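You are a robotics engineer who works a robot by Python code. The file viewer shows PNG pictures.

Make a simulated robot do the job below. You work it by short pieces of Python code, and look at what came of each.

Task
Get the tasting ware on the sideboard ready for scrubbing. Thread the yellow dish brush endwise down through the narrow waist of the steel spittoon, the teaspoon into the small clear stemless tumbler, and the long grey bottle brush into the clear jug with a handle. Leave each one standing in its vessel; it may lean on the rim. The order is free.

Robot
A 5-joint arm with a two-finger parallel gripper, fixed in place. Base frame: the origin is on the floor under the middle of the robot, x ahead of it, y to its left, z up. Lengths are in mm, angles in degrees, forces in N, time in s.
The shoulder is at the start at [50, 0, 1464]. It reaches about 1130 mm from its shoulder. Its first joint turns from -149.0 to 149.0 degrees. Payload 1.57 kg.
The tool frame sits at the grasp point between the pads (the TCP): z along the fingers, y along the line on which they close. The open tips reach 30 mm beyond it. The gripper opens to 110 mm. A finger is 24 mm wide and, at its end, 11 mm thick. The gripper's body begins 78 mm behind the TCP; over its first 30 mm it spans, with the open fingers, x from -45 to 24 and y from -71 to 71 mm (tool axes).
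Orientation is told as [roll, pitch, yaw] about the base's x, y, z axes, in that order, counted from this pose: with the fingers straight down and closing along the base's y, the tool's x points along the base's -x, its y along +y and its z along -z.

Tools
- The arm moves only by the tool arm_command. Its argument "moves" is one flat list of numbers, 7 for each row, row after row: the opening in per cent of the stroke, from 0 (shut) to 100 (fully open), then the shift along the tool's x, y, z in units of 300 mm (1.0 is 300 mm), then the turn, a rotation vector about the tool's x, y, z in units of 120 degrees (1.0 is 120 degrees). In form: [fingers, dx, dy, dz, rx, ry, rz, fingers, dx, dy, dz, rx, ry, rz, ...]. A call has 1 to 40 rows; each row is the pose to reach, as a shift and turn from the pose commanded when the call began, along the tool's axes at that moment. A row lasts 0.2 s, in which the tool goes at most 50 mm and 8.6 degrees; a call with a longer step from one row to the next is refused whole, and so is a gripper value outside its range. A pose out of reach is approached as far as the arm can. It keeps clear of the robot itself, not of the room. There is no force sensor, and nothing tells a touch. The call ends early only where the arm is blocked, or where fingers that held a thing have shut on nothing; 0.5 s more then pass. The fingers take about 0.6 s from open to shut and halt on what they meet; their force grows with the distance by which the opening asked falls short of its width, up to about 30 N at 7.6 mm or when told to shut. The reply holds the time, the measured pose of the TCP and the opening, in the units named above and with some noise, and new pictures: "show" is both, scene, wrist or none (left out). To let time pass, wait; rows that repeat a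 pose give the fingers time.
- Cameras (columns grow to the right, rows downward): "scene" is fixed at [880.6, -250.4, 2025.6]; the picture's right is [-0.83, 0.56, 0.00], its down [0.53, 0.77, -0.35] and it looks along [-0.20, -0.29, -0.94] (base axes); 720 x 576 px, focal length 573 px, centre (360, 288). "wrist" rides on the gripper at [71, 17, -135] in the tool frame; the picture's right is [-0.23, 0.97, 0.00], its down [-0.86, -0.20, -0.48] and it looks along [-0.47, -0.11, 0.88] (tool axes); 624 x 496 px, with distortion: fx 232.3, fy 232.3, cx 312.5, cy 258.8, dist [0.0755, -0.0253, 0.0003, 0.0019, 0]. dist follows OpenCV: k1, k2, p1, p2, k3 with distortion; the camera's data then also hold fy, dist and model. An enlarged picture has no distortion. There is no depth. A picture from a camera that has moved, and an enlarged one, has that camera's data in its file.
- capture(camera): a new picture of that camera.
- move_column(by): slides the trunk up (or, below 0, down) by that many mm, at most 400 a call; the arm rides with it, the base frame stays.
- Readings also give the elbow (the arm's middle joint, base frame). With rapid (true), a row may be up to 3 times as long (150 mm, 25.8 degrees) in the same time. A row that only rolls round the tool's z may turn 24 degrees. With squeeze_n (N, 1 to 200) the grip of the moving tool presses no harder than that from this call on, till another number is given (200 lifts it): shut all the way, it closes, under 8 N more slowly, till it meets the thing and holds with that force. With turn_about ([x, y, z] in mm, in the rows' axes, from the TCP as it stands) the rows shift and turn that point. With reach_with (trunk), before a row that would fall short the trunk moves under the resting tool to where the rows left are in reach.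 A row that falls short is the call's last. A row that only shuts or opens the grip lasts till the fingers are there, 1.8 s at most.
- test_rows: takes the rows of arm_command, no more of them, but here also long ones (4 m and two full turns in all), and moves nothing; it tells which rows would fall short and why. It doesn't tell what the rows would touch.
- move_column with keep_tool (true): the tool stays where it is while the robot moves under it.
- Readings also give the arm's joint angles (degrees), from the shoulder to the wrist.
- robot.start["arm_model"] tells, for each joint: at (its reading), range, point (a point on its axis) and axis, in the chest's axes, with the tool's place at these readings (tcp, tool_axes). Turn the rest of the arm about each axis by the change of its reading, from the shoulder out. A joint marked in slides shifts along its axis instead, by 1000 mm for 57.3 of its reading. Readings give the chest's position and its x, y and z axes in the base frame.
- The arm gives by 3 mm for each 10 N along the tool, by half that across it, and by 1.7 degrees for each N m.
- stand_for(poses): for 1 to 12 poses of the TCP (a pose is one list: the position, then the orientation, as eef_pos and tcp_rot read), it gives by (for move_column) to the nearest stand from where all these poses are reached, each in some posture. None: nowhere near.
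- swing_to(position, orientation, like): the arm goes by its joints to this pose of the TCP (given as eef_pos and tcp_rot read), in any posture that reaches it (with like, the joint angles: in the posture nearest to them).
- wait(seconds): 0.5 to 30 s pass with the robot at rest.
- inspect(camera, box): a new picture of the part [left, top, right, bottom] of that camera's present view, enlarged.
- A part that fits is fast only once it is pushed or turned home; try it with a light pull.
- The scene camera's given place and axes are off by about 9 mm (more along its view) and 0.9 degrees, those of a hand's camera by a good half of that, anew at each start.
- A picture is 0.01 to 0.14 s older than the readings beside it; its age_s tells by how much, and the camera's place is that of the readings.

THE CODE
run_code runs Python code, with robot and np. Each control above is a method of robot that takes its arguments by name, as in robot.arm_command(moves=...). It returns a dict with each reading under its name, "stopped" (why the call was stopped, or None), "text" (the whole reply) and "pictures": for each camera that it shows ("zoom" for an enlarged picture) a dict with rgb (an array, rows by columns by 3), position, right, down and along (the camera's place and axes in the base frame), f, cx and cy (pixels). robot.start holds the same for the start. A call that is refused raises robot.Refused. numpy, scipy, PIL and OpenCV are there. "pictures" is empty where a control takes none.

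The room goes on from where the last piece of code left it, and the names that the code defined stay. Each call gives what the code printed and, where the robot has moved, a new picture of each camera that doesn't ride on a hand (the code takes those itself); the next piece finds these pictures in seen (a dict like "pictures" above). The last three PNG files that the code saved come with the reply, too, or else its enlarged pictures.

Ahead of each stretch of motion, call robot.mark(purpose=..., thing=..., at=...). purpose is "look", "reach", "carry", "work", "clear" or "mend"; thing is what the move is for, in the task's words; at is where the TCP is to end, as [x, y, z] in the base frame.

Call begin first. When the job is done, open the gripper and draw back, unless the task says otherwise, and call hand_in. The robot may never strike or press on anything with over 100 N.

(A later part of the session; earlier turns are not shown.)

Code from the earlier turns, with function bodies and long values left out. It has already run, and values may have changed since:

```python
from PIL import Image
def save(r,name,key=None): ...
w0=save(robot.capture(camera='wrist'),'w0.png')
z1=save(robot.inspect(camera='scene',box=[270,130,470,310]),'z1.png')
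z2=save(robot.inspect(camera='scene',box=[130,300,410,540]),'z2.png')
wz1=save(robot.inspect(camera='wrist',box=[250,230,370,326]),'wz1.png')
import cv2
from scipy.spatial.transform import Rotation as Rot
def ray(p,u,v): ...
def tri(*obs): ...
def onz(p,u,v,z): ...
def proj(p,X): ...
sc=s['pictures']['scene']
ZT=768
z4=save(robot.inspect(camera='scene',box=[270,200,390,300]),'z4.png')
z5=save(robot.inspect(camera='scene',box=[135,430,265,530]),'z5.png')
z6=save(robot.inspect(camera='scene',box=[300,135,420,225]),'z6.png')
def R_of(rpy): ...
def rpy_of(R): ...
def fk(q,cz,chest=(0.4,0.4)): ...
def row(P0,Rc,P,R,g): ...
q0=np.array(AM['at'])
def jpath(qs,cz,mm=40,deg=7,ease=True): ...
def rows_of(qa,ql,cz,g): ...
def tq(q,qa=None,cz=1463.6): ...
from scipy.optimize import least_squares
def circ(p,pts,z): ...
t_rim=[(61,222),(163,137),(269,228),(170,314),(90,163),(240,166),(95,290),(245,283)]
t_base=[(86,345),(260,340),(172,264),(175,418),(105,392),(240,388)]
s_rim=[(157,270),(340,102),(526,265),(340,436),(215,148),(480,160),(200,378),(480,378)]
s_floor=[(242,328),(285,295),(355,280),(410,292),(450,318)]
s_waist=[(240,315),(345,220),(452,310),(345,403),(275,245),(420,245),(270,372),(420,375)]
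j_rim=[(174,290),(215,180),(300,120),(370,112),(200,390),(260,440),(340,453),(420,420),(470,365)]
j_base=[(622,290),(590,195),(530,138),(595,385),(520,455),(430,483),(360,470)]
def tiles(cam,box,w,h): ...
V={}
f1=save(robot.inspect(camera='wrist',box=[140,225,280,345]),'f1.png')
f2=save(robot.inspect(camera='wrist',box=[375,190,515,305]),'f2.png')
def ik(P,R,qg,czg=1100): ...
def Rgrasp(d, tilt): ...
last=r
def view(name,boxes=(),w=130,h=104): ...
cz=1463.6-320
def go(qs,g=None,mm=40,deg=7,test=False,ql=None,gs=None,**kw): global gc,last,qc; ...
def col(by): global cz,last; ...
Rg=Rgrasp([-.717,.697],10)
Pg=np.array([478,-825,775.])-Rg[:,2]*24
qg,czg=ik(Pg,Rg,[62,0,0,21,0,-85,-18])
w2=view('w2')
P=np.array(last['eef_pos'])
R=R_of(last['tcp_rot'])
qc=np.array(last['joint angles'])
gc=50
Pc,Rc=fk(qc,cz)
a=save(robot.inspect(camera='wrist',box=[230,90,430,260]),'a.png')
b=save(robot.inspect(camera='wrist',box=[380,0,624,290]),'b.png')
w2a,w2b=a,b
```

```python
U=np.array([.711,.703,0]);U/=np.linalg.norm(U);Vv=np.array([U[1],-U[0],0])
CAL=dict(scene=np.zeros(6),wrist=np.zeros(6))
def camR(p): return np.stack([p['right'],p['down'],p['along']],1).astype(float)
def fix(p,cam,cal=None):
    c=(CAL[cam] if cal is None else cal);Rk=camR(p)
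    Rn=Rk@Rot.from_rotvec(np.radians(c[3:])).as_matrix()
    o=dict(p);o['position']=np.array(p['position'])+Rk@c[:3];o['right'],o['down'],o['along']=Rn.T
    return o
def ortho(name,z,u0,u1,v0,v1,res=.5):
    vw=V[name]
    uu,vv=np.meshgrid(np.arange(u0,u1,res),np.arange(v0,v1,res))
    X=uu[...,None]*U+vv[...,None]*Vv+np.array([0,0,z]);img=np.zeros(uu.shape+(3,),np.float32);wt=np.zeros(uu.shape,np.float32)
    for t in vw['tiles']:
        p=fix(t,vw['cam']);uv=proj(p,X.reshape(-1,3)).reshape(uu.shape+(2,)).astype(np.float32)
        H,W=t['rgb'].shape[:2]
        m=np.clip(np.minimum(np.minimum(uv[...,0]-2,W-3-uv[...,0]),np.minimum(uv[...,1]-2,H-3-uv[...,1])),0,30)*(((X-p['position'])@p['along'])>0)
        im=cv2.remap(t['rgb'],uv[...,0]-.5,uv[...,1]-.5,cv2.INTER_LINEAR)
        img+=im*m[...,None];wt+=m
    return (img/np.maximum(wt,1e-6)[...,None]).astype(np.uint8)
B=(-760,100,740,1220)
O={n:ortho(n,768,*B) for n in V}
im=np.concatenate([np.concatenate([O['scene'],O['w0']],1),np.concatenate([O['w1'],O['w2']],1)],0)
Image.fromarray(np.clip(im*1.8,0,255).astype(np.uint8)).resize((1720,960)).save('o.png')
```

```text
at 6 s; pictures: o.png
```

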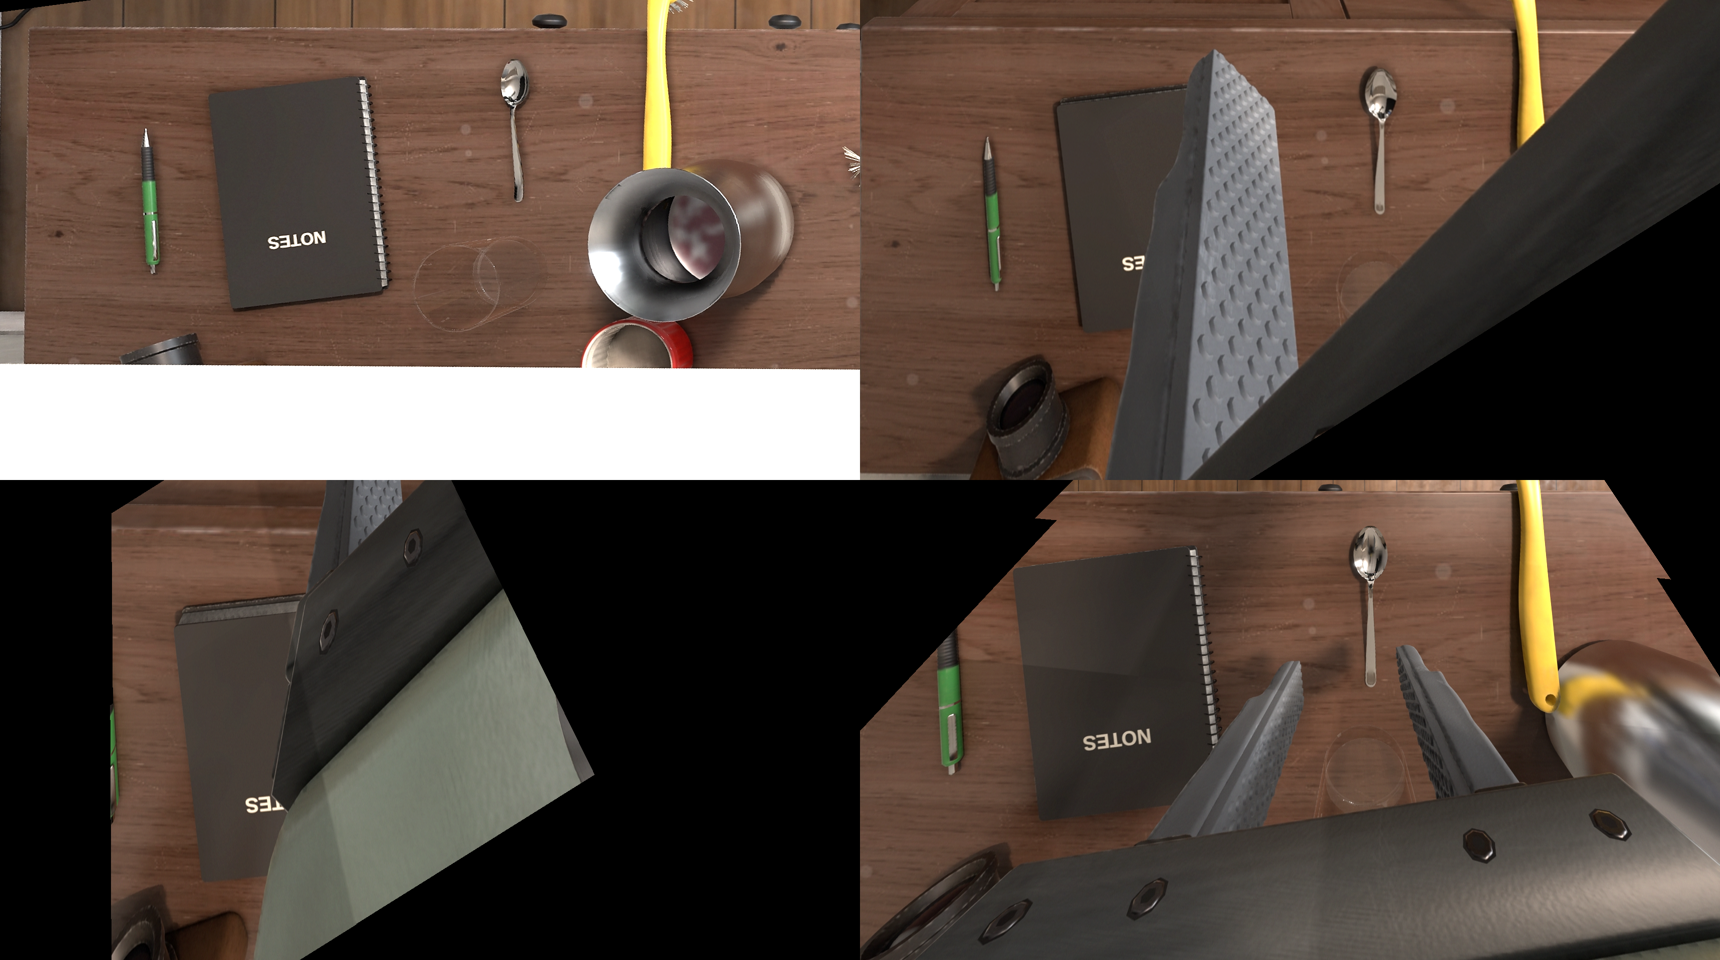

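```python
def hp(im):
    g=cv2.cvtColor(im,cv2.COLOR_RGB2GRAY).astype(np.float32)
    return cv2.GaussianBlur(g,(0,0),1.2)-cv2.GaussianBlur(g,(0,0),8)
def wood(im):
    f=cv2.GaussianBlur(im,(0,0),1.5).astype(float)+1e-3
    return (f[...,0]/f[...,1]>1.15)&(f[...,1]/f[...,2]<1.45)&(f[...,0]>20)
def match(a,b,z,B,srch=50,half=36,step=36,thr=.6,res=.5):
    A,Bm=ortho(a,z,*B),ortho(b,z,*B);ha,hb=hp(A),hp(Bm);ma,mb=wood(A),wood(Bm);out=[]
    H,W=ha.shape
    for y in range(half,H-half,step):
        for x in range(half,W-half,step):
            if B[2]+(y-half)*res<775: continue
            if ma[y-half:y+half,x-half:x+half].mean()<.995: continue
            y0,x0=max(0,y-half-srch),max(0,x-half-srch)
            c=cv2.matchTemplate(hb[y0:y+half+srch,x0:x+half+srch],ha[y-half:y+half,x-half:x+half],cv2.TM_CCOEFF_NORMED)
            _,m,_,(i,j)=cv2.minMaxLoc(c)
            if m<thr or i in(0,c.shape[1]-1) or j in (0,c.shape[0]-1): continue
            if mb[y0+j:y0+j+2*half,x0+i:x0+i+2*half].mean()<.99: continue
            di=(c[j,i-1]-c[j,i+1])/(2*(c[j,i-1]-2*m+c[j,i+1]));dj=(c[j-1,i]-c[j+1,i])/(2*(c[j-1,i]-2*m+c[j+1,i]))
            Xa=(B[0]+x*res)*U+(B[2]+y*res)*Vv+[0,0,z];Xb=(B[0]+(x0+i+di+half)*res)*U+(B[2]+(y0+j+dj+half)*res)*Vv+[0,0,z]
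            def nd(n,X):
                p=fix(V[n]['tiles'][0],V[n]['cam']);d=np.linalg.solve(camR(p),X-p['position']);return d/np.linalg.norm(d)
            out.append((a,nd(a,Xa),b,nd(b,Xb),m,Xb-Xa))
    return out
MT=[]
for a_,b_ in (('scene','w0'),('scene','w2'),('w0','w2'),('w0','w1'),('w2','w1')):
    m=match(a_,b_,779,B);MT+=m;print(a_,b_,len(m),np.median([x[5] for x in m],0) if m else None)
MOUNT=np.array([71,17,-135.])
def nd_px(p,u,v):
    d=np.linalg.solve(camR(p),ray(p,u,v)[1]);return d/np.linalg.norm(d)
RM=V['w0']['R'].T@camR(w0)
FING=[(nd_px(f1,444,67),(12,-55.1-.7,30)),(nd_px(f1,485,174),(-12,-55.1-.7,30)),(nd_px(f2,92,84),(12,55.1+.7,30)),(nd_px(f2,98,205),(-12,55.1+.7,30))]
def bundle():
    global ZT
    names=[n for n in V if V[n]['cam']=='wrist' and V[n]['tiles']]
    def poses(x):
        D={}
        p=fix(sc,'scene',x[1:7]);D['scene']=(p['position'],camR(p))
        Rw=Rot.from_rotvec(np.radians(x[10:13])).as_matrix()
        for i,n in enumerate(names):
            e=x[13+6*i:19+6*i];Rk=camR(V[n]['full'])
            pos=.5*(V[n]['full']['position']+V[n]['P']+V[n]['R']@MOUNT)
            D[n]=(pos+Rk@x[7:10]+e[:3],Rot.from_rotvec(np.radians(e[3:])).as_matrix()@Rk@Rw)
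        return D,Rw
    groups={}
    for m in MT: groups.setdefault((m[0],m[2]),[]).append((m[1],m[3]))
    groups={k:np.array(v) for k,v in groups.items()}
    def f(x):
        D,Rw=poses(x);res=[]
        for (a,b),g in groups.items():
            Xs=[]
            for n,d in ((a,g[:,0]),(b,g[:,1])):
                o,Rk=D[n];dd=d@Rk.T;Xs.append(o+dd*((x[0]-o[2])/dd[:,2:]))
            e=(Xs[0]-Xs[1]);e=np.stack([e@U/.8,e@Vv/.4],1).ravel()
            res.append(np.sign(e)*np.sqrt(2*np.log1p(e*e/2)))
        for d,X in FING:
            o=MOUNT+RM@x[7:10];dd=RM@Rw@d;res.append((o+dd*(X[2]-o[2])/dd[2]-X)[:2]/.8)
        res+= [x[1:4]/9,x[4:7]/.7,x[7:10]/4,x[10:13]/.4]
        for i in range(len(names)): res+=[x[13+6*i:16+6*i]/.8,x[16+6*i:19+6*i]/.08]
        return np.concatenate(res)
    x=np.zeros(13+6*len(names));x[0]=779
    if 'XB' in globals(): x[:13]=XB[:13]
    r=least_squares(f,x);x=r.x;sd=np.sqrt(np.diag(np.linalg.inv(r.jac.T@r.jac)))
    with np.printoptions(precision=2):
        print('ZT',x[0],sd[0],'\nscene',x[1:7],sd[1:7],'\nwrist',x[7:13],sd[7:13],'\nmed res',np.median(np.abs(r.fun)))
        for i,n in enumerate(names): print(n,x[13+6*i:19+6*i])
    D,_=poses(x)
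    for n in D: V[n]['pose']=D[n]
    ZT=x[0];CAL['scene']=x[1:7];CAL['wrist']=x[7:13]
    return x
XB=bundle()
```

```text
scene w0 99 [-9.7 -8.1  0. ]
scene w2 60 [-17.   -1.4   0. ]
w0 w2 77 [-11.1   0.4   0. ]
w0 w1 25 [  3.9 -22.2   0. ]
w2 w1 0 None
ZT 799.4228491899906 1.4525478780455412 
scene [  7.64 -11.98   3.58   0.53   0.7   -0.65] [3.35 2.2  3.19 0.08 0.12 0.15] 
wrist [-4.1   1.78  0.65  0.63 -0.08 -0.2 ] [0.48 0.45 1.16 0.08 0.09 0.14] 
med res 0.305254561521961
w0 [ 0.19  0.24  0.05 -0.03  0.03  0.04]
w1 [ 0.08  0.17 -0.11 -0.    0.02  0.02]
w2 [-0.16 -0.36  0.05  0.02 -0.05 -0.05]
at 6 s; pictures: none, as the robot has not moved
```

```python
def rematch(pairs,B,srch=16):
    global MT
    MT=[m for m in MT if (m[0],m[2]) not in pairs]
    for a_,b_ in pairs:
        m=match(a_,b_,ZT,B,srch=srch);MT+=m;print(a_,b_,len(m),(np.median([x[5] for x in m],0),np.std([x[5] for x in m],0)) if m else None)
rematch([('scene','w0'),('scene','w2'),('w0','w2'),('w0','w1'),('w2','w1')],B)
XB=bundle()
O={n:ortho(n,ZT,*B) for n in V}
im=np.concatenate([np.concatenate([O['scene'],O['w0']],1),np.concatenate([O['w1'],O['w2']],1)],0)
Image.fromarray(np.clip(im*1.8,0,255).astype(np.uint8)).resize((1720,960)).save('o.png')
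def fx(p,n):
    o=dict(p)
    if 'pose' in V[n]:
        o['position']=V[n]['pose'][0];o['right'],o['down'],o['along']=V[n]['pose'][1].T;return o
    return fix(p,V[n]['cam'])
Z1,Z6,WZ1,A2,B2=fx(z1,'scene'),fx(z6,'scene'),fx(wz1,'w0'),fx(w2a,'w2'),fx(w2b,'w2')
print('spot1',tri((Z1,428,312),(WZ1,285,317),(A2,519,162)))
print('spot2',tri((Z1,419,171),(WZ1,77,258),(A2,156,287)))
print('end',tri((Z6,335,389),(WZ1,105,389),(A2,324,453)))
print('neck',tri((Z6,566,415),(WZ1,180,286),(A2,313,212)))
print('tip',tri((Z6,678,434),(WZ1,219,220),(A2,305,29)))
print('head',tri((Z1,567,428),(WZ1,506,218)))
```

```text
scene w0 163 (array([-1.5, -0. ,  0. ]), array([1.1, 0.6, 0. ]))
scene w2 112 (array([-0.7, -0.6,  0. ]), array([0.6, 0.8, 0. ]))
w0 w2 102 (array([ 0.6, -0.8,  0. ]), array([0.7, 0.8, 0. ]))
w0 w1 25 (array([ 1.3, -3.7,  0. ]), array([0.9, 1. , 0. ]))
w2 w1 11 (array([ 0.5, -2.7,  0. ]), array([1. , 0.8, 0. ]))
ZT 799.1991884883043 1.4498851376737614 
scene [  9.7  -10.72   4.73   0.59   0.62  -0.67] [2.79 1.86 3.06 0.07 0.09 0.15] 
wrist [-4.04  1.93  0.74  0.68 -0.09 -0.24] [0.47 0.42 1.16 0.07 0.09 0.13] 
med res 0.09330484148279738
w0 [ 0.26  0.22 -0.   -0.04  0.01  0.03]
w1 [-0.09  0.32 -0.01 -0.    0.03  0.04]
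w2 [-0.05 -0.51  0.01  0.04 -0.05 -0.05]
spot1 (array([ 442.3, -719.4,  799.1]), [0.1, 0.0, 0.0])
spot2 (array([ 378.4, -822.6,  798.5]), [0.0, 0.0, 0.0])
end (array([ 467.1, -834.5,  801.5]), [0.3, 0.4, 0.6])
neck (array([ 400.2, -768.2,  812.4]), [0.0, 0.3, 0.3])
tip (array([ 367. , -736.5,  809.6]), [0.9, 1.1, 1.5])
head (array([ 409.4, -587.2,  792.7]), [0.9, 0.9])
at 6 s; pictures: o.png
```

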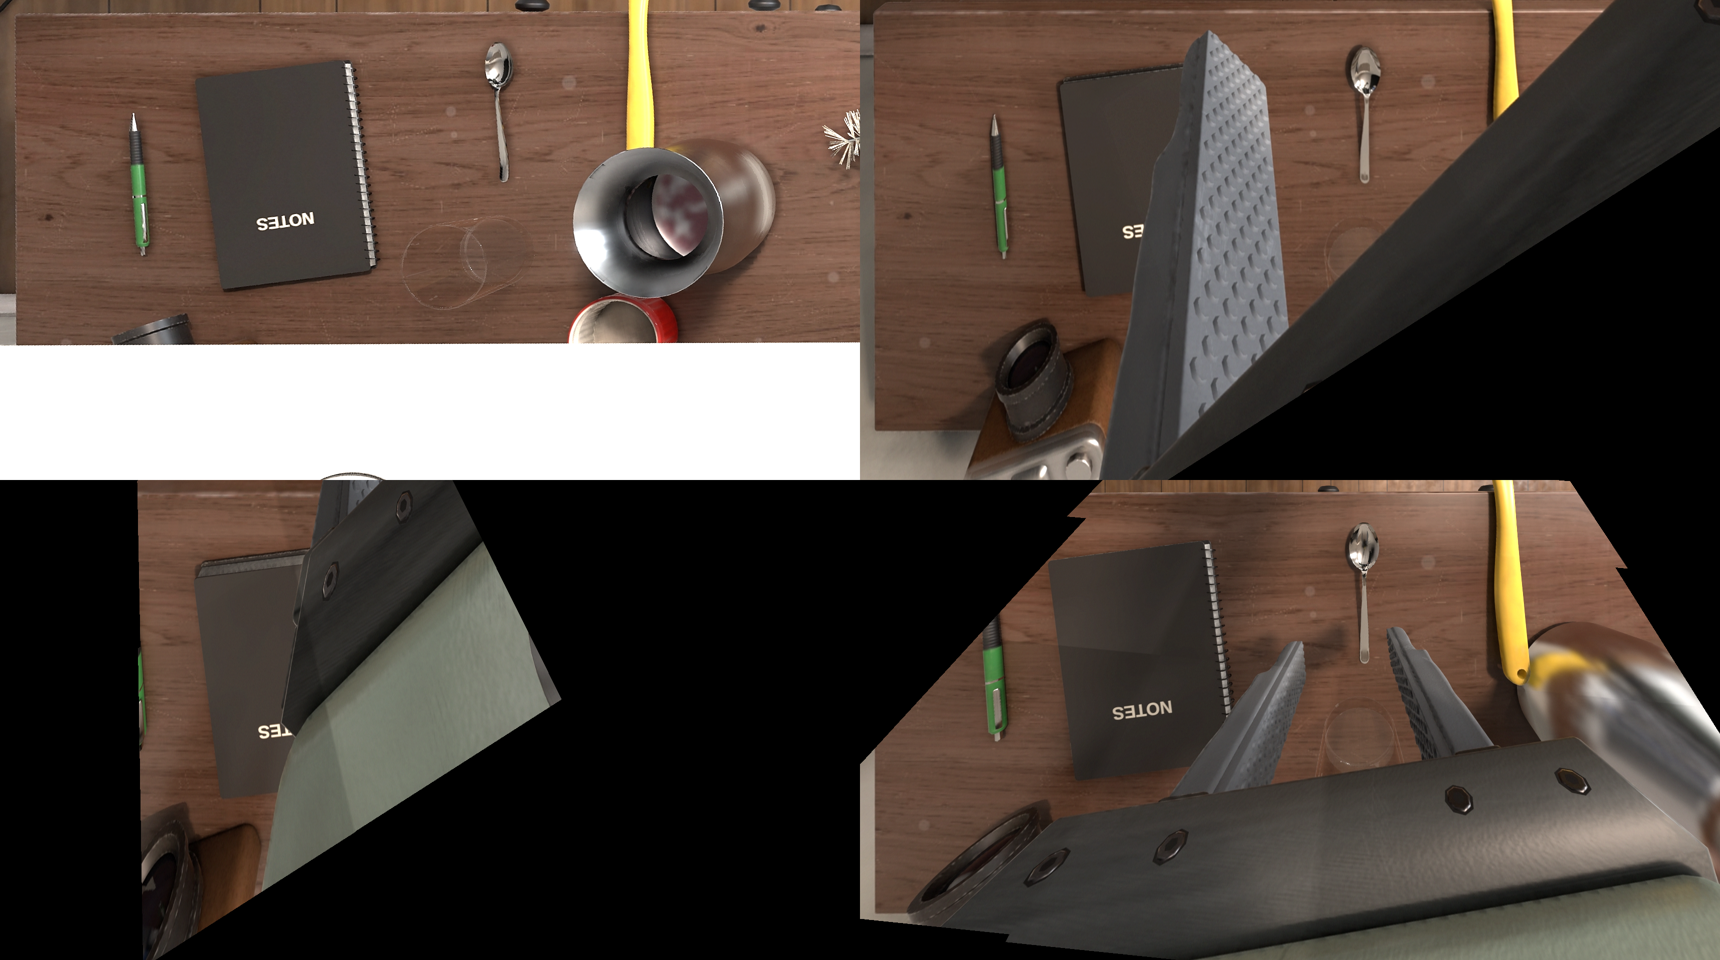

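```python
Z2,Z4,Z5,SC=fx(z2,'scene'),fx(z4,'scene'),fx(z5,'scene'),fx(sc,'scene')
E=np.array([467.1,-834.5,801.5]);N=np.array([400.2,-768.2,812.4]);d=(N-E)*[1,1,0];d/=np.linalg.norm(d);nrm=np.array([d[1],-d[0],0])
def onplane(p,u,v,X0,n):
    o,dd=ray(p,u,v);return o+dd*((X0-o)@n)/(dd@n)
zz=save(robot.inspect(camera='scene',box=[352,180,420,222]),'a.png')
print('d',d*100)
for u,v in [(340,390),(360,393),(390,398),(420,401),(450,402),(480,404),(520,408),(560,413)]:
    X=onplane(Z6,u,v,E,nrm);print((X-E)@d,X[2])
print('tumbler base',circ(Z6,t_base,ZT))
for h in (80,85,90,95): print(h,circ(Z6,t_rim,ZT+h))
for h in (130,140,150): print('sp',h,circ(Z4,s_rim,ZT+h))
print('floor',circ(Z4,s_floor,ZT+3))
for h in (90,100,110): print('waist',h,circ(Z4,s_waist,ZT+h))
print('jug base',circ(Z5,j_base,ZT+10),circ(Z5,[(333,310),(350,245),(400,183),(345,380),(385,432)],ZT+8))
for h in (180,200,220): print('jug',h,circ(Z5,j_rim,ZT+h))
print('brush end',onz(B2,300,428,ZT+8))
for z in (1200,1300,1400): print(z,[(round(onz(SC,u,v,z)@U),round(onz(SC,u,v,z)@Vv)) for u,v in [(218,448),(22,406),(340,0),(186,0)]])
print('back',onz(Z2,133,340,ZT)@Vv)
tz=save(robot.inspect(camera='wrist',box=[285,255,385,325]),'b.png')
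```

```text
d [-71.   70.4   0. ]
2.0622441430421903 800.9181738280136
10.311262220270335 801.3157293204008
22.675801447743055 801.5113560269772
34.975839904121855 803.3036248694173
47.17232145585498 806.6787855431305
59.33968941560183 809.2454364922557
75.54115563219366 811.6008813639576
91.7253912178663 813.1609817410679
tumbler base (array([ 509.3, -890.8,   35.8]), np.float64(0.5418951644565198))
80 (array([ 507.2, -893.9,   40. ]), np.float64(0.7053472447590963))
85 (array([ 508.8, -891.1,   39.8]), np.float64(0.7022689615784188))
90 (array([ 510.3, -888.3,   39.6]), np.float64(0.6991906783926964))
95 (array([ 511.9, -885.5,   39.4]), np.float64(0.6961123957519533))
sp 130 (array([ 625.6, -709.3,   67.1]), np.float64(0.5689913188116691))
sp 140 (array([ 627.8, -705.1,   66.5]), np.float64(0.5637982895060389))
sp 150 (array([ 630. , -701. ,   65.9]), np.float64(0.5586052601402969))
floor (array([ 628.6, -707.9,   55.8]), np.float64(0.0958700888727293))
waist 90 (array([ 625. , -709.4,   38.6]), np.float64(1.4917862773172672))
waist 100 (array([ 627.2, -705.4,   38.2]), np.float64(1.4786506881603572))
waist 110 (array([ 629.3, -701.4,   37.9]), np.float64(1.4655150987867174))
jug base (array([1066.2, -444.3,   62. ]), np.float64(1.3183442526996174)) (array([1056.8, -436.7,   53.3]), np.float64(0.07983619034370548))
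jug 180 (array([1063.5, -442.2,   50.6]), np.float64(0.3701837315422907))
jug 200 (array([1059.7, -438.6,   49.6]), np.float64(0.36310350192062657))
jug 220 (array([1056. , -435. ,   48.7]), np.float64(0.3560232721247232))
brush end [ 585.6 -741.1  807.2]
1200 [(399, 987), (399, 1274), (-441, 994), (-379, 1279)]
1300 [(404, 963), (403, 1215), (-335, 969), (-280, 1219)]
1400 [(408, 939), (408, 1157), (-228, 944), (-181, 1160)]
back 1171.7081991137957
at 6 s; pictures: a.png, b.png
```

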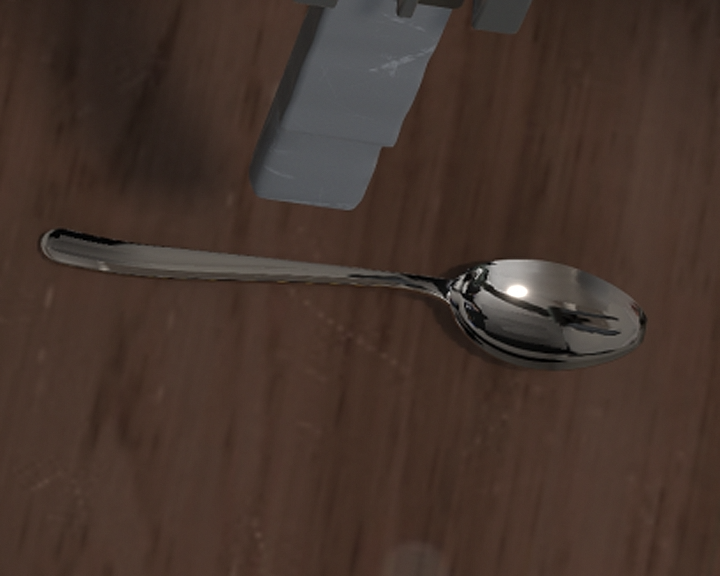

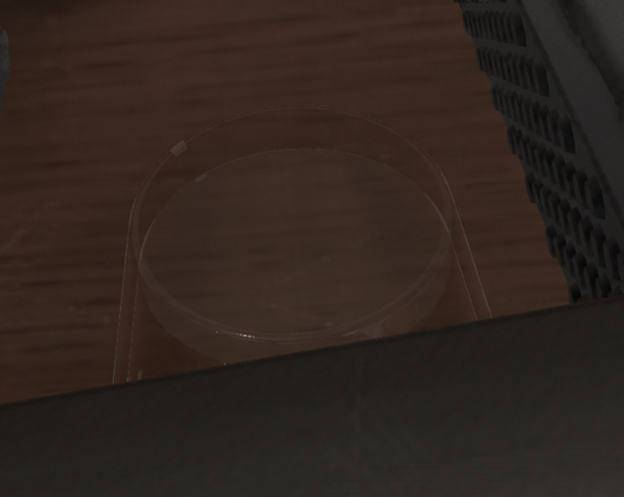

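```python
def jpath(qs,cz,mm=40,deg=7,ease=True,sl=1.0):
    qs=[np.array(q,float) for q in qs]
    dense=[qs[0]]
    for a,b in zip(qs[:-1],qs[1:]):
        dense+= [a+(b-a)*t for t in np.linspace(0,1,61 if len(qs)<8 else 7)[1:]]
    F=[fk(q,cz) for q in dense];c=[0]
    for (p,R),(p2,R2),qa,qb in zip(F[:-1],F[1:],dense[:-1],dense[1:]):
        c.append(c[-1]+max(np.linalg.norm(p2-p)/mm,np.degrees(Rot.from_matrix(R.T@R2).magnitude())/deg,abs(qa[3]-qb[3])/sl,np.abs(qa-qb)[4:].max()/8,1e-9))
    c=np.array(c);dense=np.array(dense);L=c[-1]
    n=max(1,int(np.ceil(L)));w=np.ones(n)
    if ease and L>1: w=np.r_[.5,np.ones(max(n-1,1)),.5]
    ss=np.cumsum(w)/w.sum()*L
    return [np.array([np.interp(x,c,dense[:,j]) for j in range(7)]) for x in ss]
def go(qs,g=None,mm=35,deg=6,test=False,ql=None,gs=None,**kw):
    global qc,gc,last
    if ql is None: ql=jpath([qc]+list(qs),cz,mm,deg)
    g=gc if g is None else g
    if gs is None: gs=np.linspace(gc,g,len(ql)+1)[1:]
    mv=rows_of(qc,ql,cz,gs)
    t=robot.test_rows(moves=mv)['text']
    if test or 'every row' not in t:
        print(len(ql),t);return False
    last=robot.arm_command(moves=mv,**kw);qc=np.array(ql[-1]);gc=gs[-1]
    P,R=fk(qc,cz);print(last['stopped'],'cmd',P,rpy_of(R),qc,'\n got',last['eef_pos'],last['tcp_rot'],last['joint angles'],'open',last['opening'],'t',last['time_s'])
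    if last['stopped'] or 'out of reach' in last['text']:
        print(last['text']);qc=np.array(last['joint angles']);return False
    return True
G=E+d*38;G[2]=800.5
Rg=Rgrasp(d,2);Pg=G-Rg[:,2]*30
qg,czg=ik(Pg,Rg,qc);print(Pg,qg,czg)
robot.mark(purpose='reach',thing='teaspoon',at=[float(x) for x in Pg])
if go([qg],g=35):
    col(-55)
    w3=view('w3',[(120,0,560,330)],160,128)
    w3a=save(robot.inspect(camera='wrist',box=[230,60,430,300]),'a.png')
```

```text
[ 439.4 -807.   830.5] [ 64.5   0.    0.   21.1   0.7 -88.1 -19.7] 1068.1637262993715
None cmd [ 439.4 -807.   905.9] [  0.   -2.  -44.7] [ 64.5   0.    0.   21.1   0.7 -88.1 -19.7] 
 got [438.5, -807.6, 906.8] [0.0, -1.9, -44.4] [64.5, 0.0, 0.0, 21.2, 0.7, -88.3, -20.0] open 39.0 t 7.8
None cmd [ 439.4 -807.   850.9] got [438.5, -809.0, 850.7] [0.0, -1.9, -44.4] [64.5, 0.0, 0.0, 21.2, 0.7, -88.2, -20.0] open 39.0 [-0.1, -0.1, 1088.2] [-584.0, 386.0]
at 9 s; pictures: scene, w3.png, a.png
```

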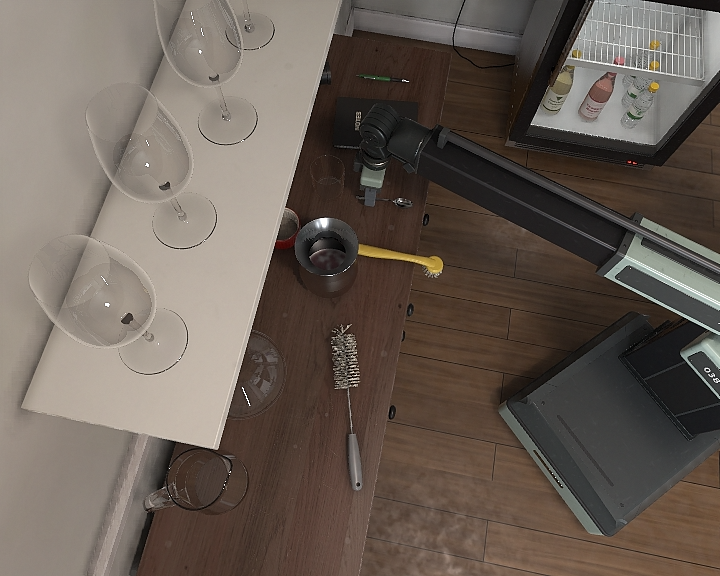

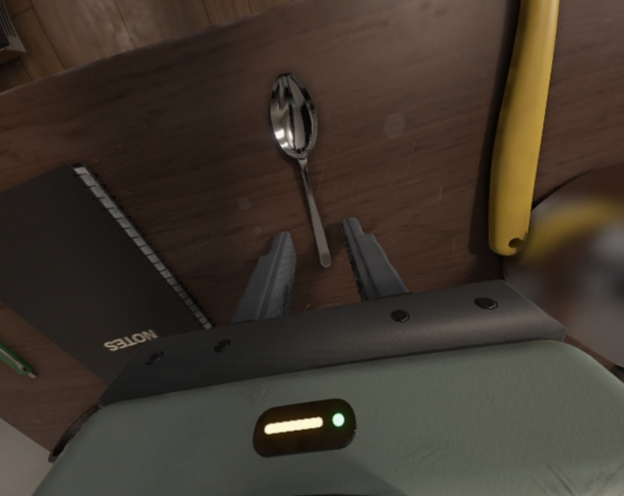

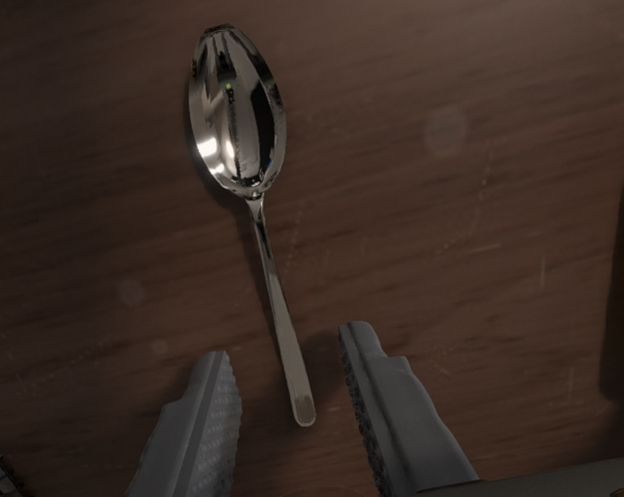

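```python
FING+=[(nd_px(w3a,225,352),(12,-19.5-.7,30)),(nd_px(w3a,340,325),(12,19.5+.7,30)),(nd_px(w3a,241,403),(-12,-19.5-.7,30))]
rematch([('w2','w3'),('scene','w3'),('w0','w3')],(-500,0,740,1050))
XB=bundle()
A3=fx(w3a,'w3');P3,R3=V['w3']['P'],V['w3']['R']
for nm,uv,z in (('end',(306,427),801.5),('neck',(254,200),812.4)):
    X=onz(A3,*uv,z);print(nm,X,R3.T@(X-P3))
# height of tips from finger spacing, for reference
Rw=Rot.from_rotvec(np.radians(XB[10:13])).as_matrix()
for dd,X in FING:
    o=MOUNT+RM@XB[7:10];e=RM@Rw@dd;print(X,o+e*(30-o[2])/e[2])
```

```text
w2 w3 49 (array([ 0.6, -0.7,  0. ]), array([0.8, 0.8, 0. ]))
scene w3 49 (array([-0.4, -1.2,  0. ]), array([0.9, 0.9, 0. ]))
w0 w3 30 (array([ 1.3, -1.1,  0. ]), array([0.2, 0.2, 0. ]))
ZT 799.6462623166103 1.2360741602191272 
scene [  9.03 -11.51   5.24   0.59   0.64  -0.62] [2.51 1.61 2.7  0.06 0.08 0.13] 
wrist [-4.27  2.06  0.56  0.68 -0.08 -0.21] [0.38 0.35 1.09 0.06 0.08 0.12] 
med res 0.08366775775396816
w0 [ 0.3   0.18  0.01 -0.05  0.01  0.01]
w1 [-0.14  0.25  0.08 -0.01  0.02  0.03]
w2 [-0.07 -0.74  0.13  0.03 -0.04 -0.08]
w3 [ 0.03  0.36 -0.21  0.02 -0.02  0.06]
end [ 466.5 -836.2  801.5] [-37.4   0.2  50.5]
neck [ 399.9 -769.   812.4] [56.8  1.6 36.4]
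(12, -55.800000000000004, 30) [ 11.4 -55.8  30. ]
(-12, -55.800000000000004, 30) [-12.  -56.2  30. ]
(12, 55.800000000000004, 30) [11. 56. 30.]
(-12, 55.800000000000004, 30) [-11.1  55.4  30. ]
(12, -20.2, 30) [ 10.9 -20.4  30. ]
(12, 20.2, 30) [11.6 21.1 30. ]
(-12, -20.2, 30) [-10.1 -20.1  30. ]
at 9 s; pictures: none, as the robot has not moved
```

```python
col(-20.2)
def grip(g,n=1,**kw):
    global gc,last
    last=robot.arm_command(moves=[float(g),0,0,0,0,0,0]*n,**kw);gc=g
    print(last['stopped'],last['eef_pos'],last['tcp_rot'],'open',last['opening'],'t',last['time_s'])
grip(0)
w4=view('w4')
w4a=save(robot.inspect(camera='wrist',box=[220,30,440,310]),'a.png')
```

```text
None cmd [ 439.4 -807.   830.7] got [438.3, -807.2, 830.6] [0.0, -1.9, -44.4] [64.5, 0.0, 0.0, 21.2, 0.7, -88.2, -20.0] open 39.0 [-0.8, 0.6, 1068.6] [-564.0, 406.0]
None [438.2, -807.2, 831.0] [0.1, -2.0, -44.5] open 7.3 t 10.5
at 11 s; pictures: scene, w4.png, a.png
```

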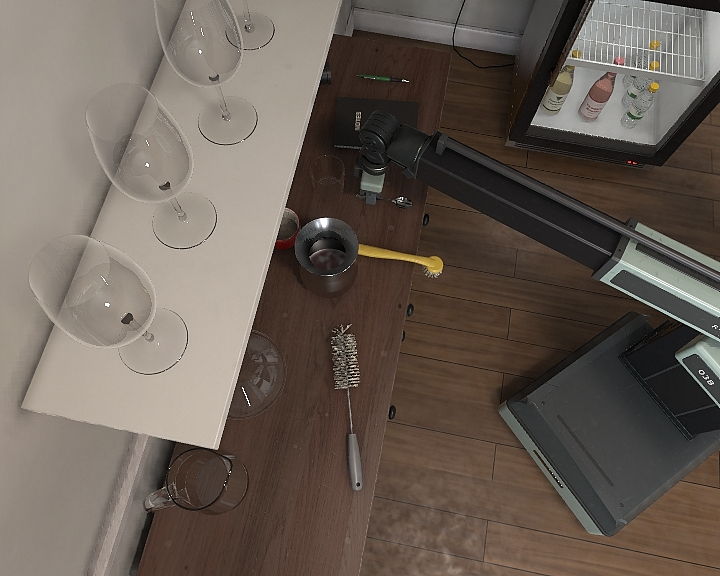

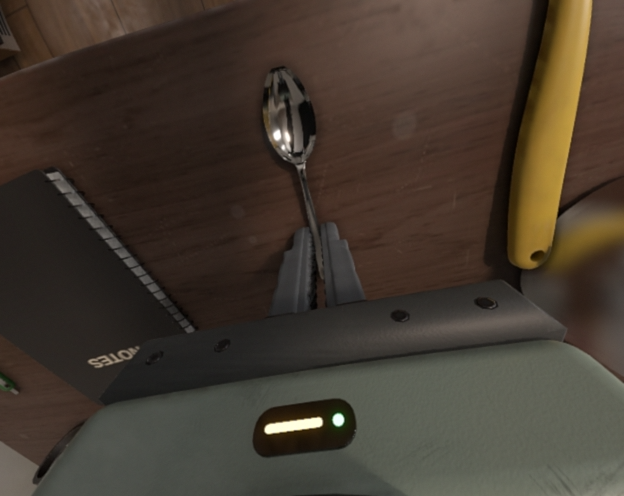

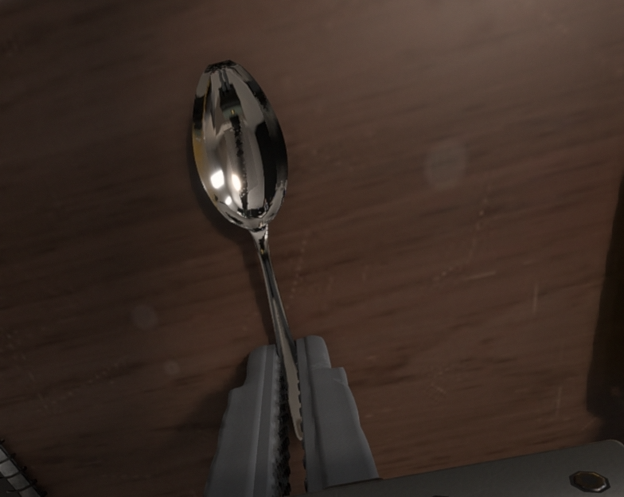

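```python
def toolray(p,u,v):
    Rw=Rot.from_rotvec(np.radians(XB[10:13])).as_matrix()
    return MOUNT+RM@XB[7:10],RM@Rw@nd_px(p,u,v)
P4,R4=V['w4']['P'],V['w4']['R']
o,e=toolray(w4a,219,61);ow,ew=P4+R4@o,R4@e;tipw=ow+ew*(809-ow[2])/ew[2];TIP=R4.T@(tipw-P4);print('tip',tipw,TIP)
TUM=np.array([509,-891.,0])
def Rins(C,phi,roll=0):
    a=np.degrees(np.arctan2(-(C[1]),C[0]-50));return fk([a,0,0,10,0,-phi,roll],1000)[1]
def ikxy(xy,R,pt,qg):
    q,c=ik(np.array([xy[0],xy[1],1000.])-R@pt,R,qg);return q
Rf=Rins(TUM,16);rad=(TUM-[50,0,0]);rad/=np.linalg.norm(rad)
tipf=TUM+rad*2+[0,0,812];Pf=tipf-Rf@TIP
robot.mark(purpose='carry',thing='teaspoon',at=[float(x) for x in Pf])
col(50)
w5=view('w5')
w5a=save(robot.inspect(camera='wrist',box=[220,30,440,310]),'a.png')
qf,czf=ik(Pf,Rf,[62,0,0,14,0,-16,0]);print(qf,czf)
qs=[]
for t in np.linspace(0,1,21)[1:]:
    q=qc+(qf-qc)*t
    # slide chosen so that the finger tips move outwards only late
    def rr(q): 
        P,R=fk(q,cz);X=P+R@[0,0,30];return np.hypot(X[0]-50,X[1])
    want=rr(qc)+(rr(qf)-rr(qc))*t**2.2
    q[3]+=(want-rr(q))/17.45;qs.append(q)
    P,R=fk(q,cz)
    print(q,[(round(np.linalg.norm((P+R@x-TUM)[:2])),round((P+R@x)[2])) for x in (TIP,np.array([12,0,30]),np.array([-38,0,30]))])
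go(qs,test=True)
```

```text
tip [ 366.5 -735.2  809. ] [102.3   1.   18.4]
None cmd [ 439.4 -807.   880.7] got [438.3, -807.7, 881.6] [0.1, -2.0, -44.5] [64.5, 0.0, 0.0, 21.2, 0.7, -88.2, -20.0] open 7.1 [0.4, -1.5, 1120.0] [-614.0, 356.0]
[ 62.9   0.    0.   15.3   0.4 -16.   -0.4] 980.813562992968
[ 64.4   0.    0.   20.2   0.7 -84.5 -18.8] [(210, 854), (119, 851), (70, 855)]
[ 64.3   0.    0.   19.2   0.6 -80.9 -17.8] [(209, 850), (118, 852), (69, 860)]
[ 64.2   0.    0.   18.4   0.6 -77.3 -16.8] [(207, 847), (117, 855), (68, 865)]
[ 64.1   0.    0.   17.5   0.6 -73.7 -15.9] [(204, 844), (114, 858), (67, 872)]
[ 64.1   0.    0.   16.8   0.6 -70.1 -14.9] [(200, 843), (111, 863), (64, 879)]
[ 64.    0.    0.   16.1   0.6 -66.5 -13.9] [(195, 844), (107, 868), (62, 888)]
[ 63.9   0.    0.   15.4   0.6 -62.9 -13. ] [(189, 845), (103, 875), (58, 897)]
[ 63.8   0.    0.   14.9   0.6 -59.3 -12. ] [(181, 847), (97, 882), (54, 907)]
[ 63.7   0.    0.   14.4   0.6 -55.7 -11. ] [(173, 850), (91, 891), (50, 918)]
[ 63.7   0.    0.   14.    0.5 -52.1 -10.1] [(163, 854), (84, 900), (44, 930)]
[ 63.6   0.    0.   13.7   0.5 -48.5  -9.1] [(152, 859), (76, 910), (38, 943)]
[ 63.5   0.    0.   13.5   0.5 -44.8  -8.2] [(139, 866), (67, 921), (32, 956)]
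[ 63.4   0.    0.   13.3   0.5 -41.2  -7.2] [(126, 873), (57, 933), (24, 970)]
[ 63.3   0.    0.   13.3   0.5 -37.6  -6.2] [(111, 881), (47, 945), (16, 985)]
[ 63.3   0.    0.   13.3   0.5 -34.   -5.3] [(95, 891), (35, 959), (7, 1000)]
[ 63.2   0.    0.   13.5   0.5 -30.4  -4.3] [(78, 901), (23, 973), (5, 1016)]
[ 63.1   0.    0.   13.8   0.4 -26.8  -3.3] [(60, 912), (10, 987), (15, 1032)]
[ 63.    0.    0.   14.2   0.4 -23.2  -2.4] [(40, 924), (7, 1002), (26, 1048)]
[ 62.9   0.    0.   14.7   0.4 -19.6  -1.4] [(20, 936), (22, 1017), (38, 1064)]
[ 62.9   0.    0.   15.3   0.4 -16.   -0.4] [(2, 950), (38, 1033), (52, 1081)]
15 every row is in reach
at 12 s; pictures: scene, w5.png, a.png
```

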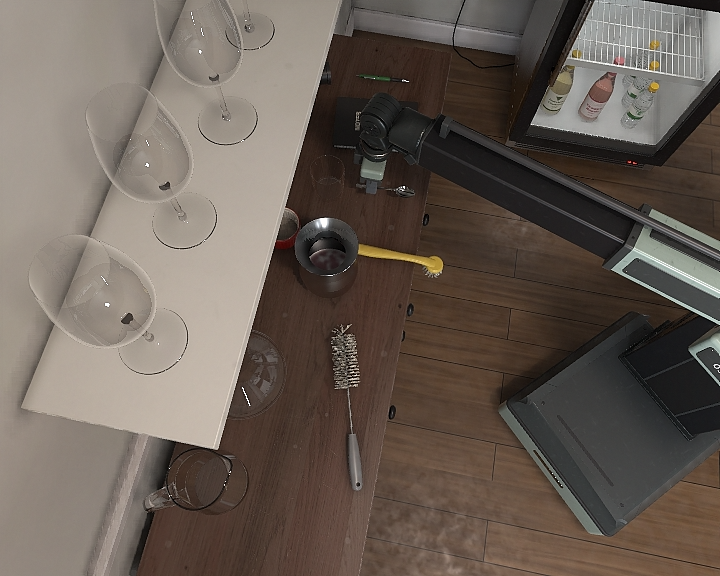

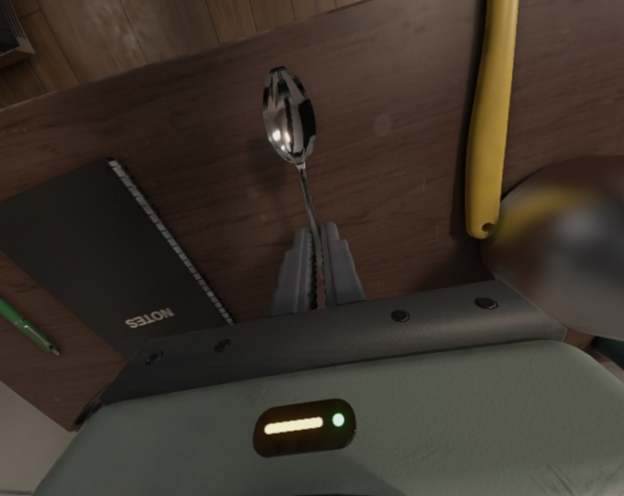

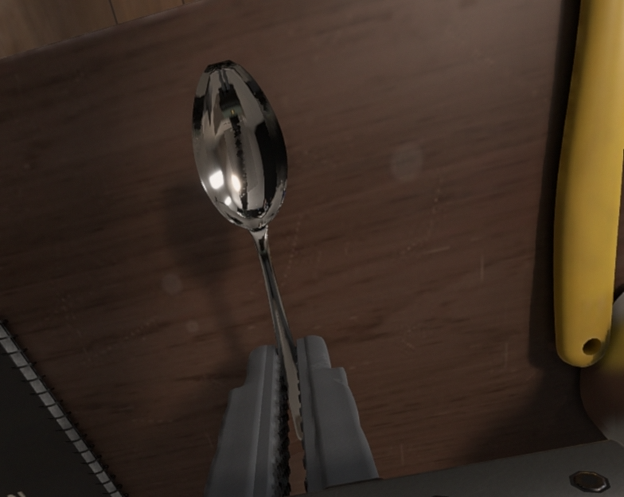

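```python
w5b=robot.inspect(camera='wrist',box=[400,0,624,330])['pictures']['zoom']
go(qs)
w6=view('w6',[(0,0,624,330)],160,128)
w6a=save(robot.inspect(camera='wrist',box=[180,0,400,180]),'a.png')
s6a=save(robot.inspect(camera='scene',box=[280,110,420,222]),'b.png')
```

```text
None cmd [ 513.8 -902.6 1053. ] [  0.  -74.  -62.8] [ 62.9   0.    0.   15.3   0.4 -16.   -0.4] 
 got [514.5, -903.9, 1052.9] [-0.3, -74.0, -62.5] [62.8, 0.0, 0.0, 15.3, 0.0, -16.0, -0.1] open 7.1 t 15.2
at 15 s; pictures: scene, w6.png, a.png, b.png
```

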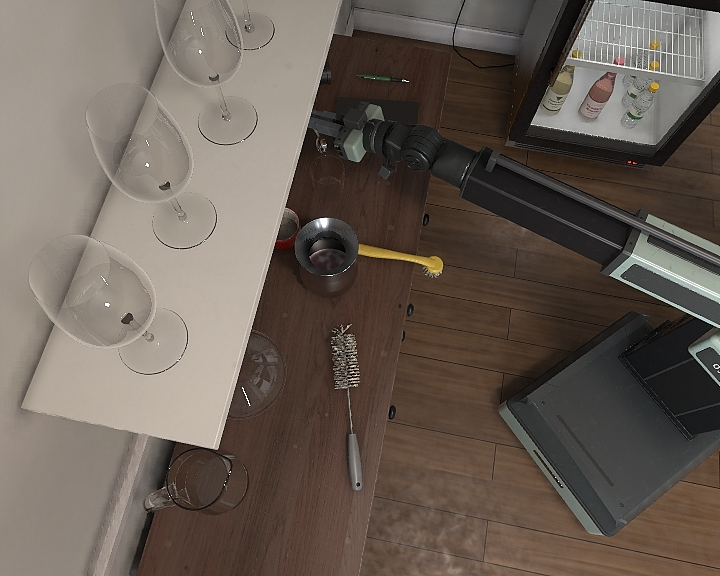

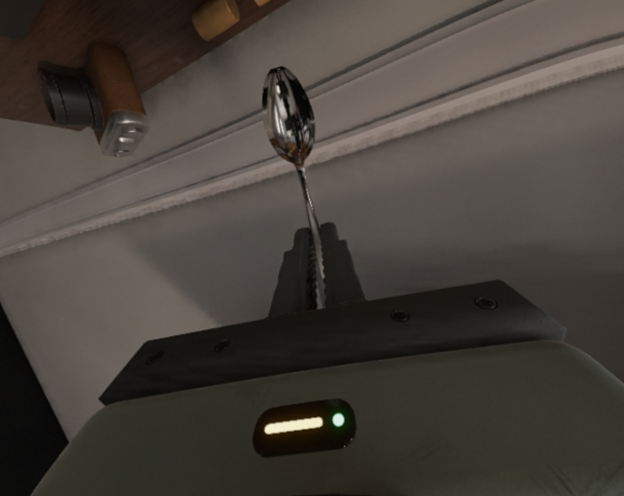

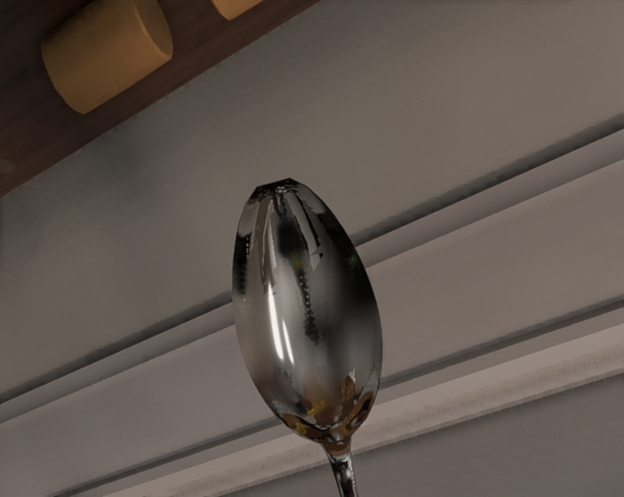

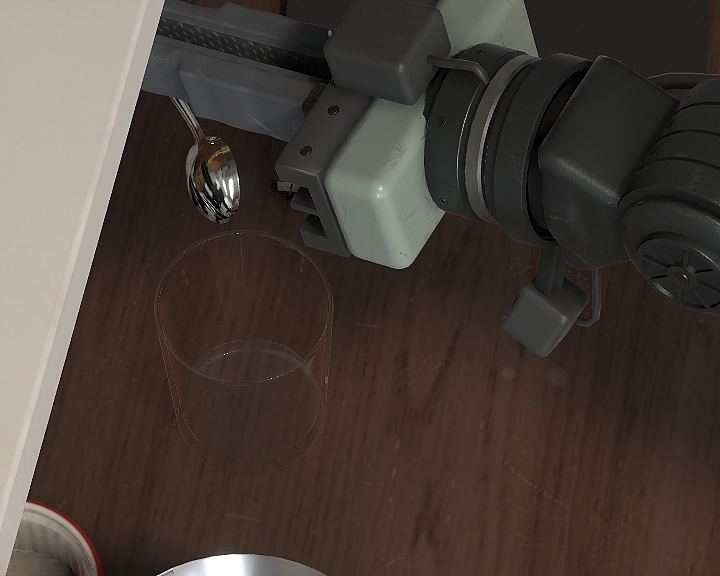

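```python
X,e=tri((fx(w6a,'w6'),274,181),(fx(s6a,'scene'),222,223));print(X,e,V['w6']['P']+V['w6']['R']@TIP)
TZ=fx(tz,'w2');Z6=fx(z6,'scene')
print('base',circ(TZ,[(180,145),(240,117),(310,107),(380,122),(430,160),(142,190)],ZT))
for h in (6,8,10,12,14): print(h,circ(TZ,[(139,255),(175,195),(240,158),(310,148),(380,162),(430,195),(448,235),(400,303),(280,337),(180,315)],ZT+h),circ(Z6,[(110,305),(135,285),(170,277),(205,281),(235,298)],ZT+h))
print('rim',circ(Z6,t_rim,ZT+86))
```

```text
[ 511.7 -899.   945.4] [1.6, 1.6] [ 510.5 -894.2  949.5]
base (array([ 511.8, -888.1,   34.8]), np.float64(0.27968516898453544))
6 (array([ 511.5, -887.8,   30.3]), np.float64(3.074579374504019)) (array([ 511.6, -884.4,   33.6]), np.float64(0.3154761369923662))
8 (array([ 510.1, -886.5,   30. ]), np.float64(3.047410920731977)) (array([ 512.2, -883.4,   33.5]), np.float64(0.314958551327166))
10 (array([ 508.7, -885.1,   29.8]), np.float64(3.0202424670283534)) (array([ 512.8, -882.3,   33.5]), np.float64(0.3144409661317269))
12 (array([ 507.2, -883.8,   29.5]), np.float64(2.993074013776173)) (array([ 513.4, -881.3,   33.4]), np.float64(0.3139233804428372))
14 (array([ 505.8, -882.5,   29.2]), np.float64(2.9659055617852275)) (array([ 514. , -880.3,   33.4]), np.float64(0.31340579507286037))
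rim (array([ 508.7, -891. ,   39.7]), np.float64(0.699678232498357))
at 15 s; pictures: none, as the robot has not moved
```

```python
print('base',circ(TZ,[(180,145),(240,117),(310,107),(380,122),(430,160),(142,190),(400,303),(280,339),(180,315)],ZT))
print('base sc',circ(Z6,[(110,305),(135,285),(170,277),(205,281),(235,298),(175,418),(105,392),(240,388)],ZT))
for h in (6,8,10,12,14): print(h,circ(TZ,[(139,255),(175,195),(240,158),(310,148),(380,162),(430,195),(448,235),(190,345),(225,363)],ZT+h),circ(Z6,[(172,264),(125,278),(215,275),(88,335),(255,335)],ZT+h))
for h in (86,90,94): print('rim',h,circ(Z6,t_rim,ZT+h))
t6=robot.inspect(camera='scene',box=[298,148,358,208])['pictures']['zoom']
g=t6['rgb'].astype(float);Image.fromarray(np.clip((g-35)*4,0,255).astype(np.uint8)).save('a.png')
```

```text
base (array([ 511.5, -888.2,   34.6]), np.float64(0.7600541673819166))
base sc (array([ 510.3, -888.2,   33.4]), np.float64(1.048894552224354))
6 (array([ 515.2, -891.4,   33.7]), np.float64(0.3502543759626633)) (array([ 510. , -889.6,   33.9]), np.float64(0.2692476383292828))
8 (array([ 513.7, -890. ,   33.4]), np.float64(0.34715936077830634)) (array([ 510.5, -888.6,   33.8]), np.float64(0.26880589770018304))
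10 (array([ 512.3, -888.6,   33.1]), np.float64(0.3440643458342123)) (array([ 511.1, -887.6,   33.7]), np.float64(0.2683641569285058))
12 (array([ 510.8, -887.3,   32.8]), np.float64(0.3409693306611814)) (array([ 511.7, -886.5,   33.7]), np.float64(0.2679224162045344))
14 (array([ 509.4, -885.9,   32.5]), np.float64(0.33787431555105485)) (array([ 512.3, -885.5,   33.6]), np.float64(0.2674806753761132))
rim 86 (array([ 508.7, -891. ,   39.7]), np.float64(0.699678232498357))
rim 90 (array([ 509.9, -888.7,   39.6]), np.float64(0.6972211309136895))
rim 94 (array([ 511.2, -886.5,   39.5]), np.float64(0.6947640293190247))
at 15 s; pictures: a.png
```

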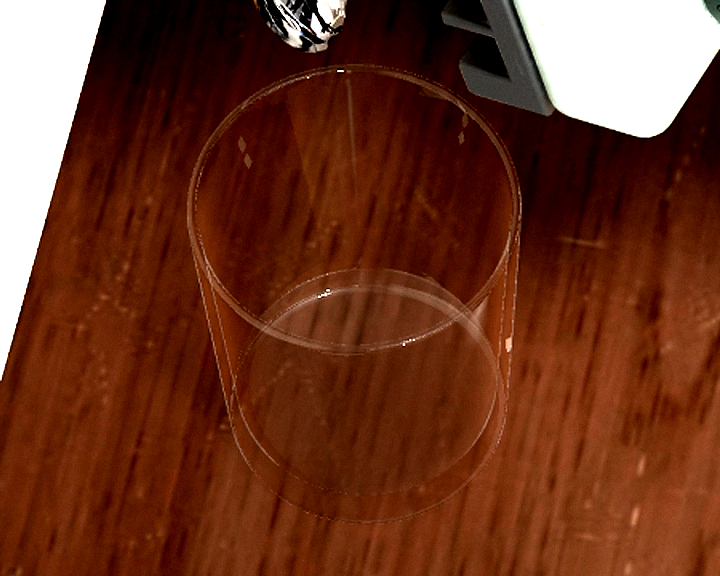

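```python
q=qc.copy();q[3]-=9/17.45;q[0]-=0.15
go([q])
col(-135.5)
w7=view('w7',[(0,0,624,330)],160,128)
w7a=save(robot.inspect(camera='wrist',box=[170,20,450,290]),'a.png')
s7a=save(robot.inspect(camera='scene',box=[280,120,400,216]),'b.png')
```

```text
None cmd [ 512.  -893.4 1053. ] [  0.  -74.  -62.6] [ 62.7   0.    0.   14.7   0.4 -16.   -0.4] 
 got [514.3, -894.6, 1052.9] [-0.2, -74.1, -62.5] [62.6, 0.0, 0.0, 14.8, -0.6, -16.0, 0.6] open 7.1 t 16.0
None cmd [ 512.  -893.4  917.5] got [512.9, -894.6, 917.4] [-0.2, -74.1, -62.5] [62.6, 0.0, 0.0, 14.8, -0.3, -16.0, 0.3] open 7.1 [-0.7, -1.4, 982.7] [-478.0, 492.0]
at 18 s; pictures: scene, w7.png, a.png, b.png
```

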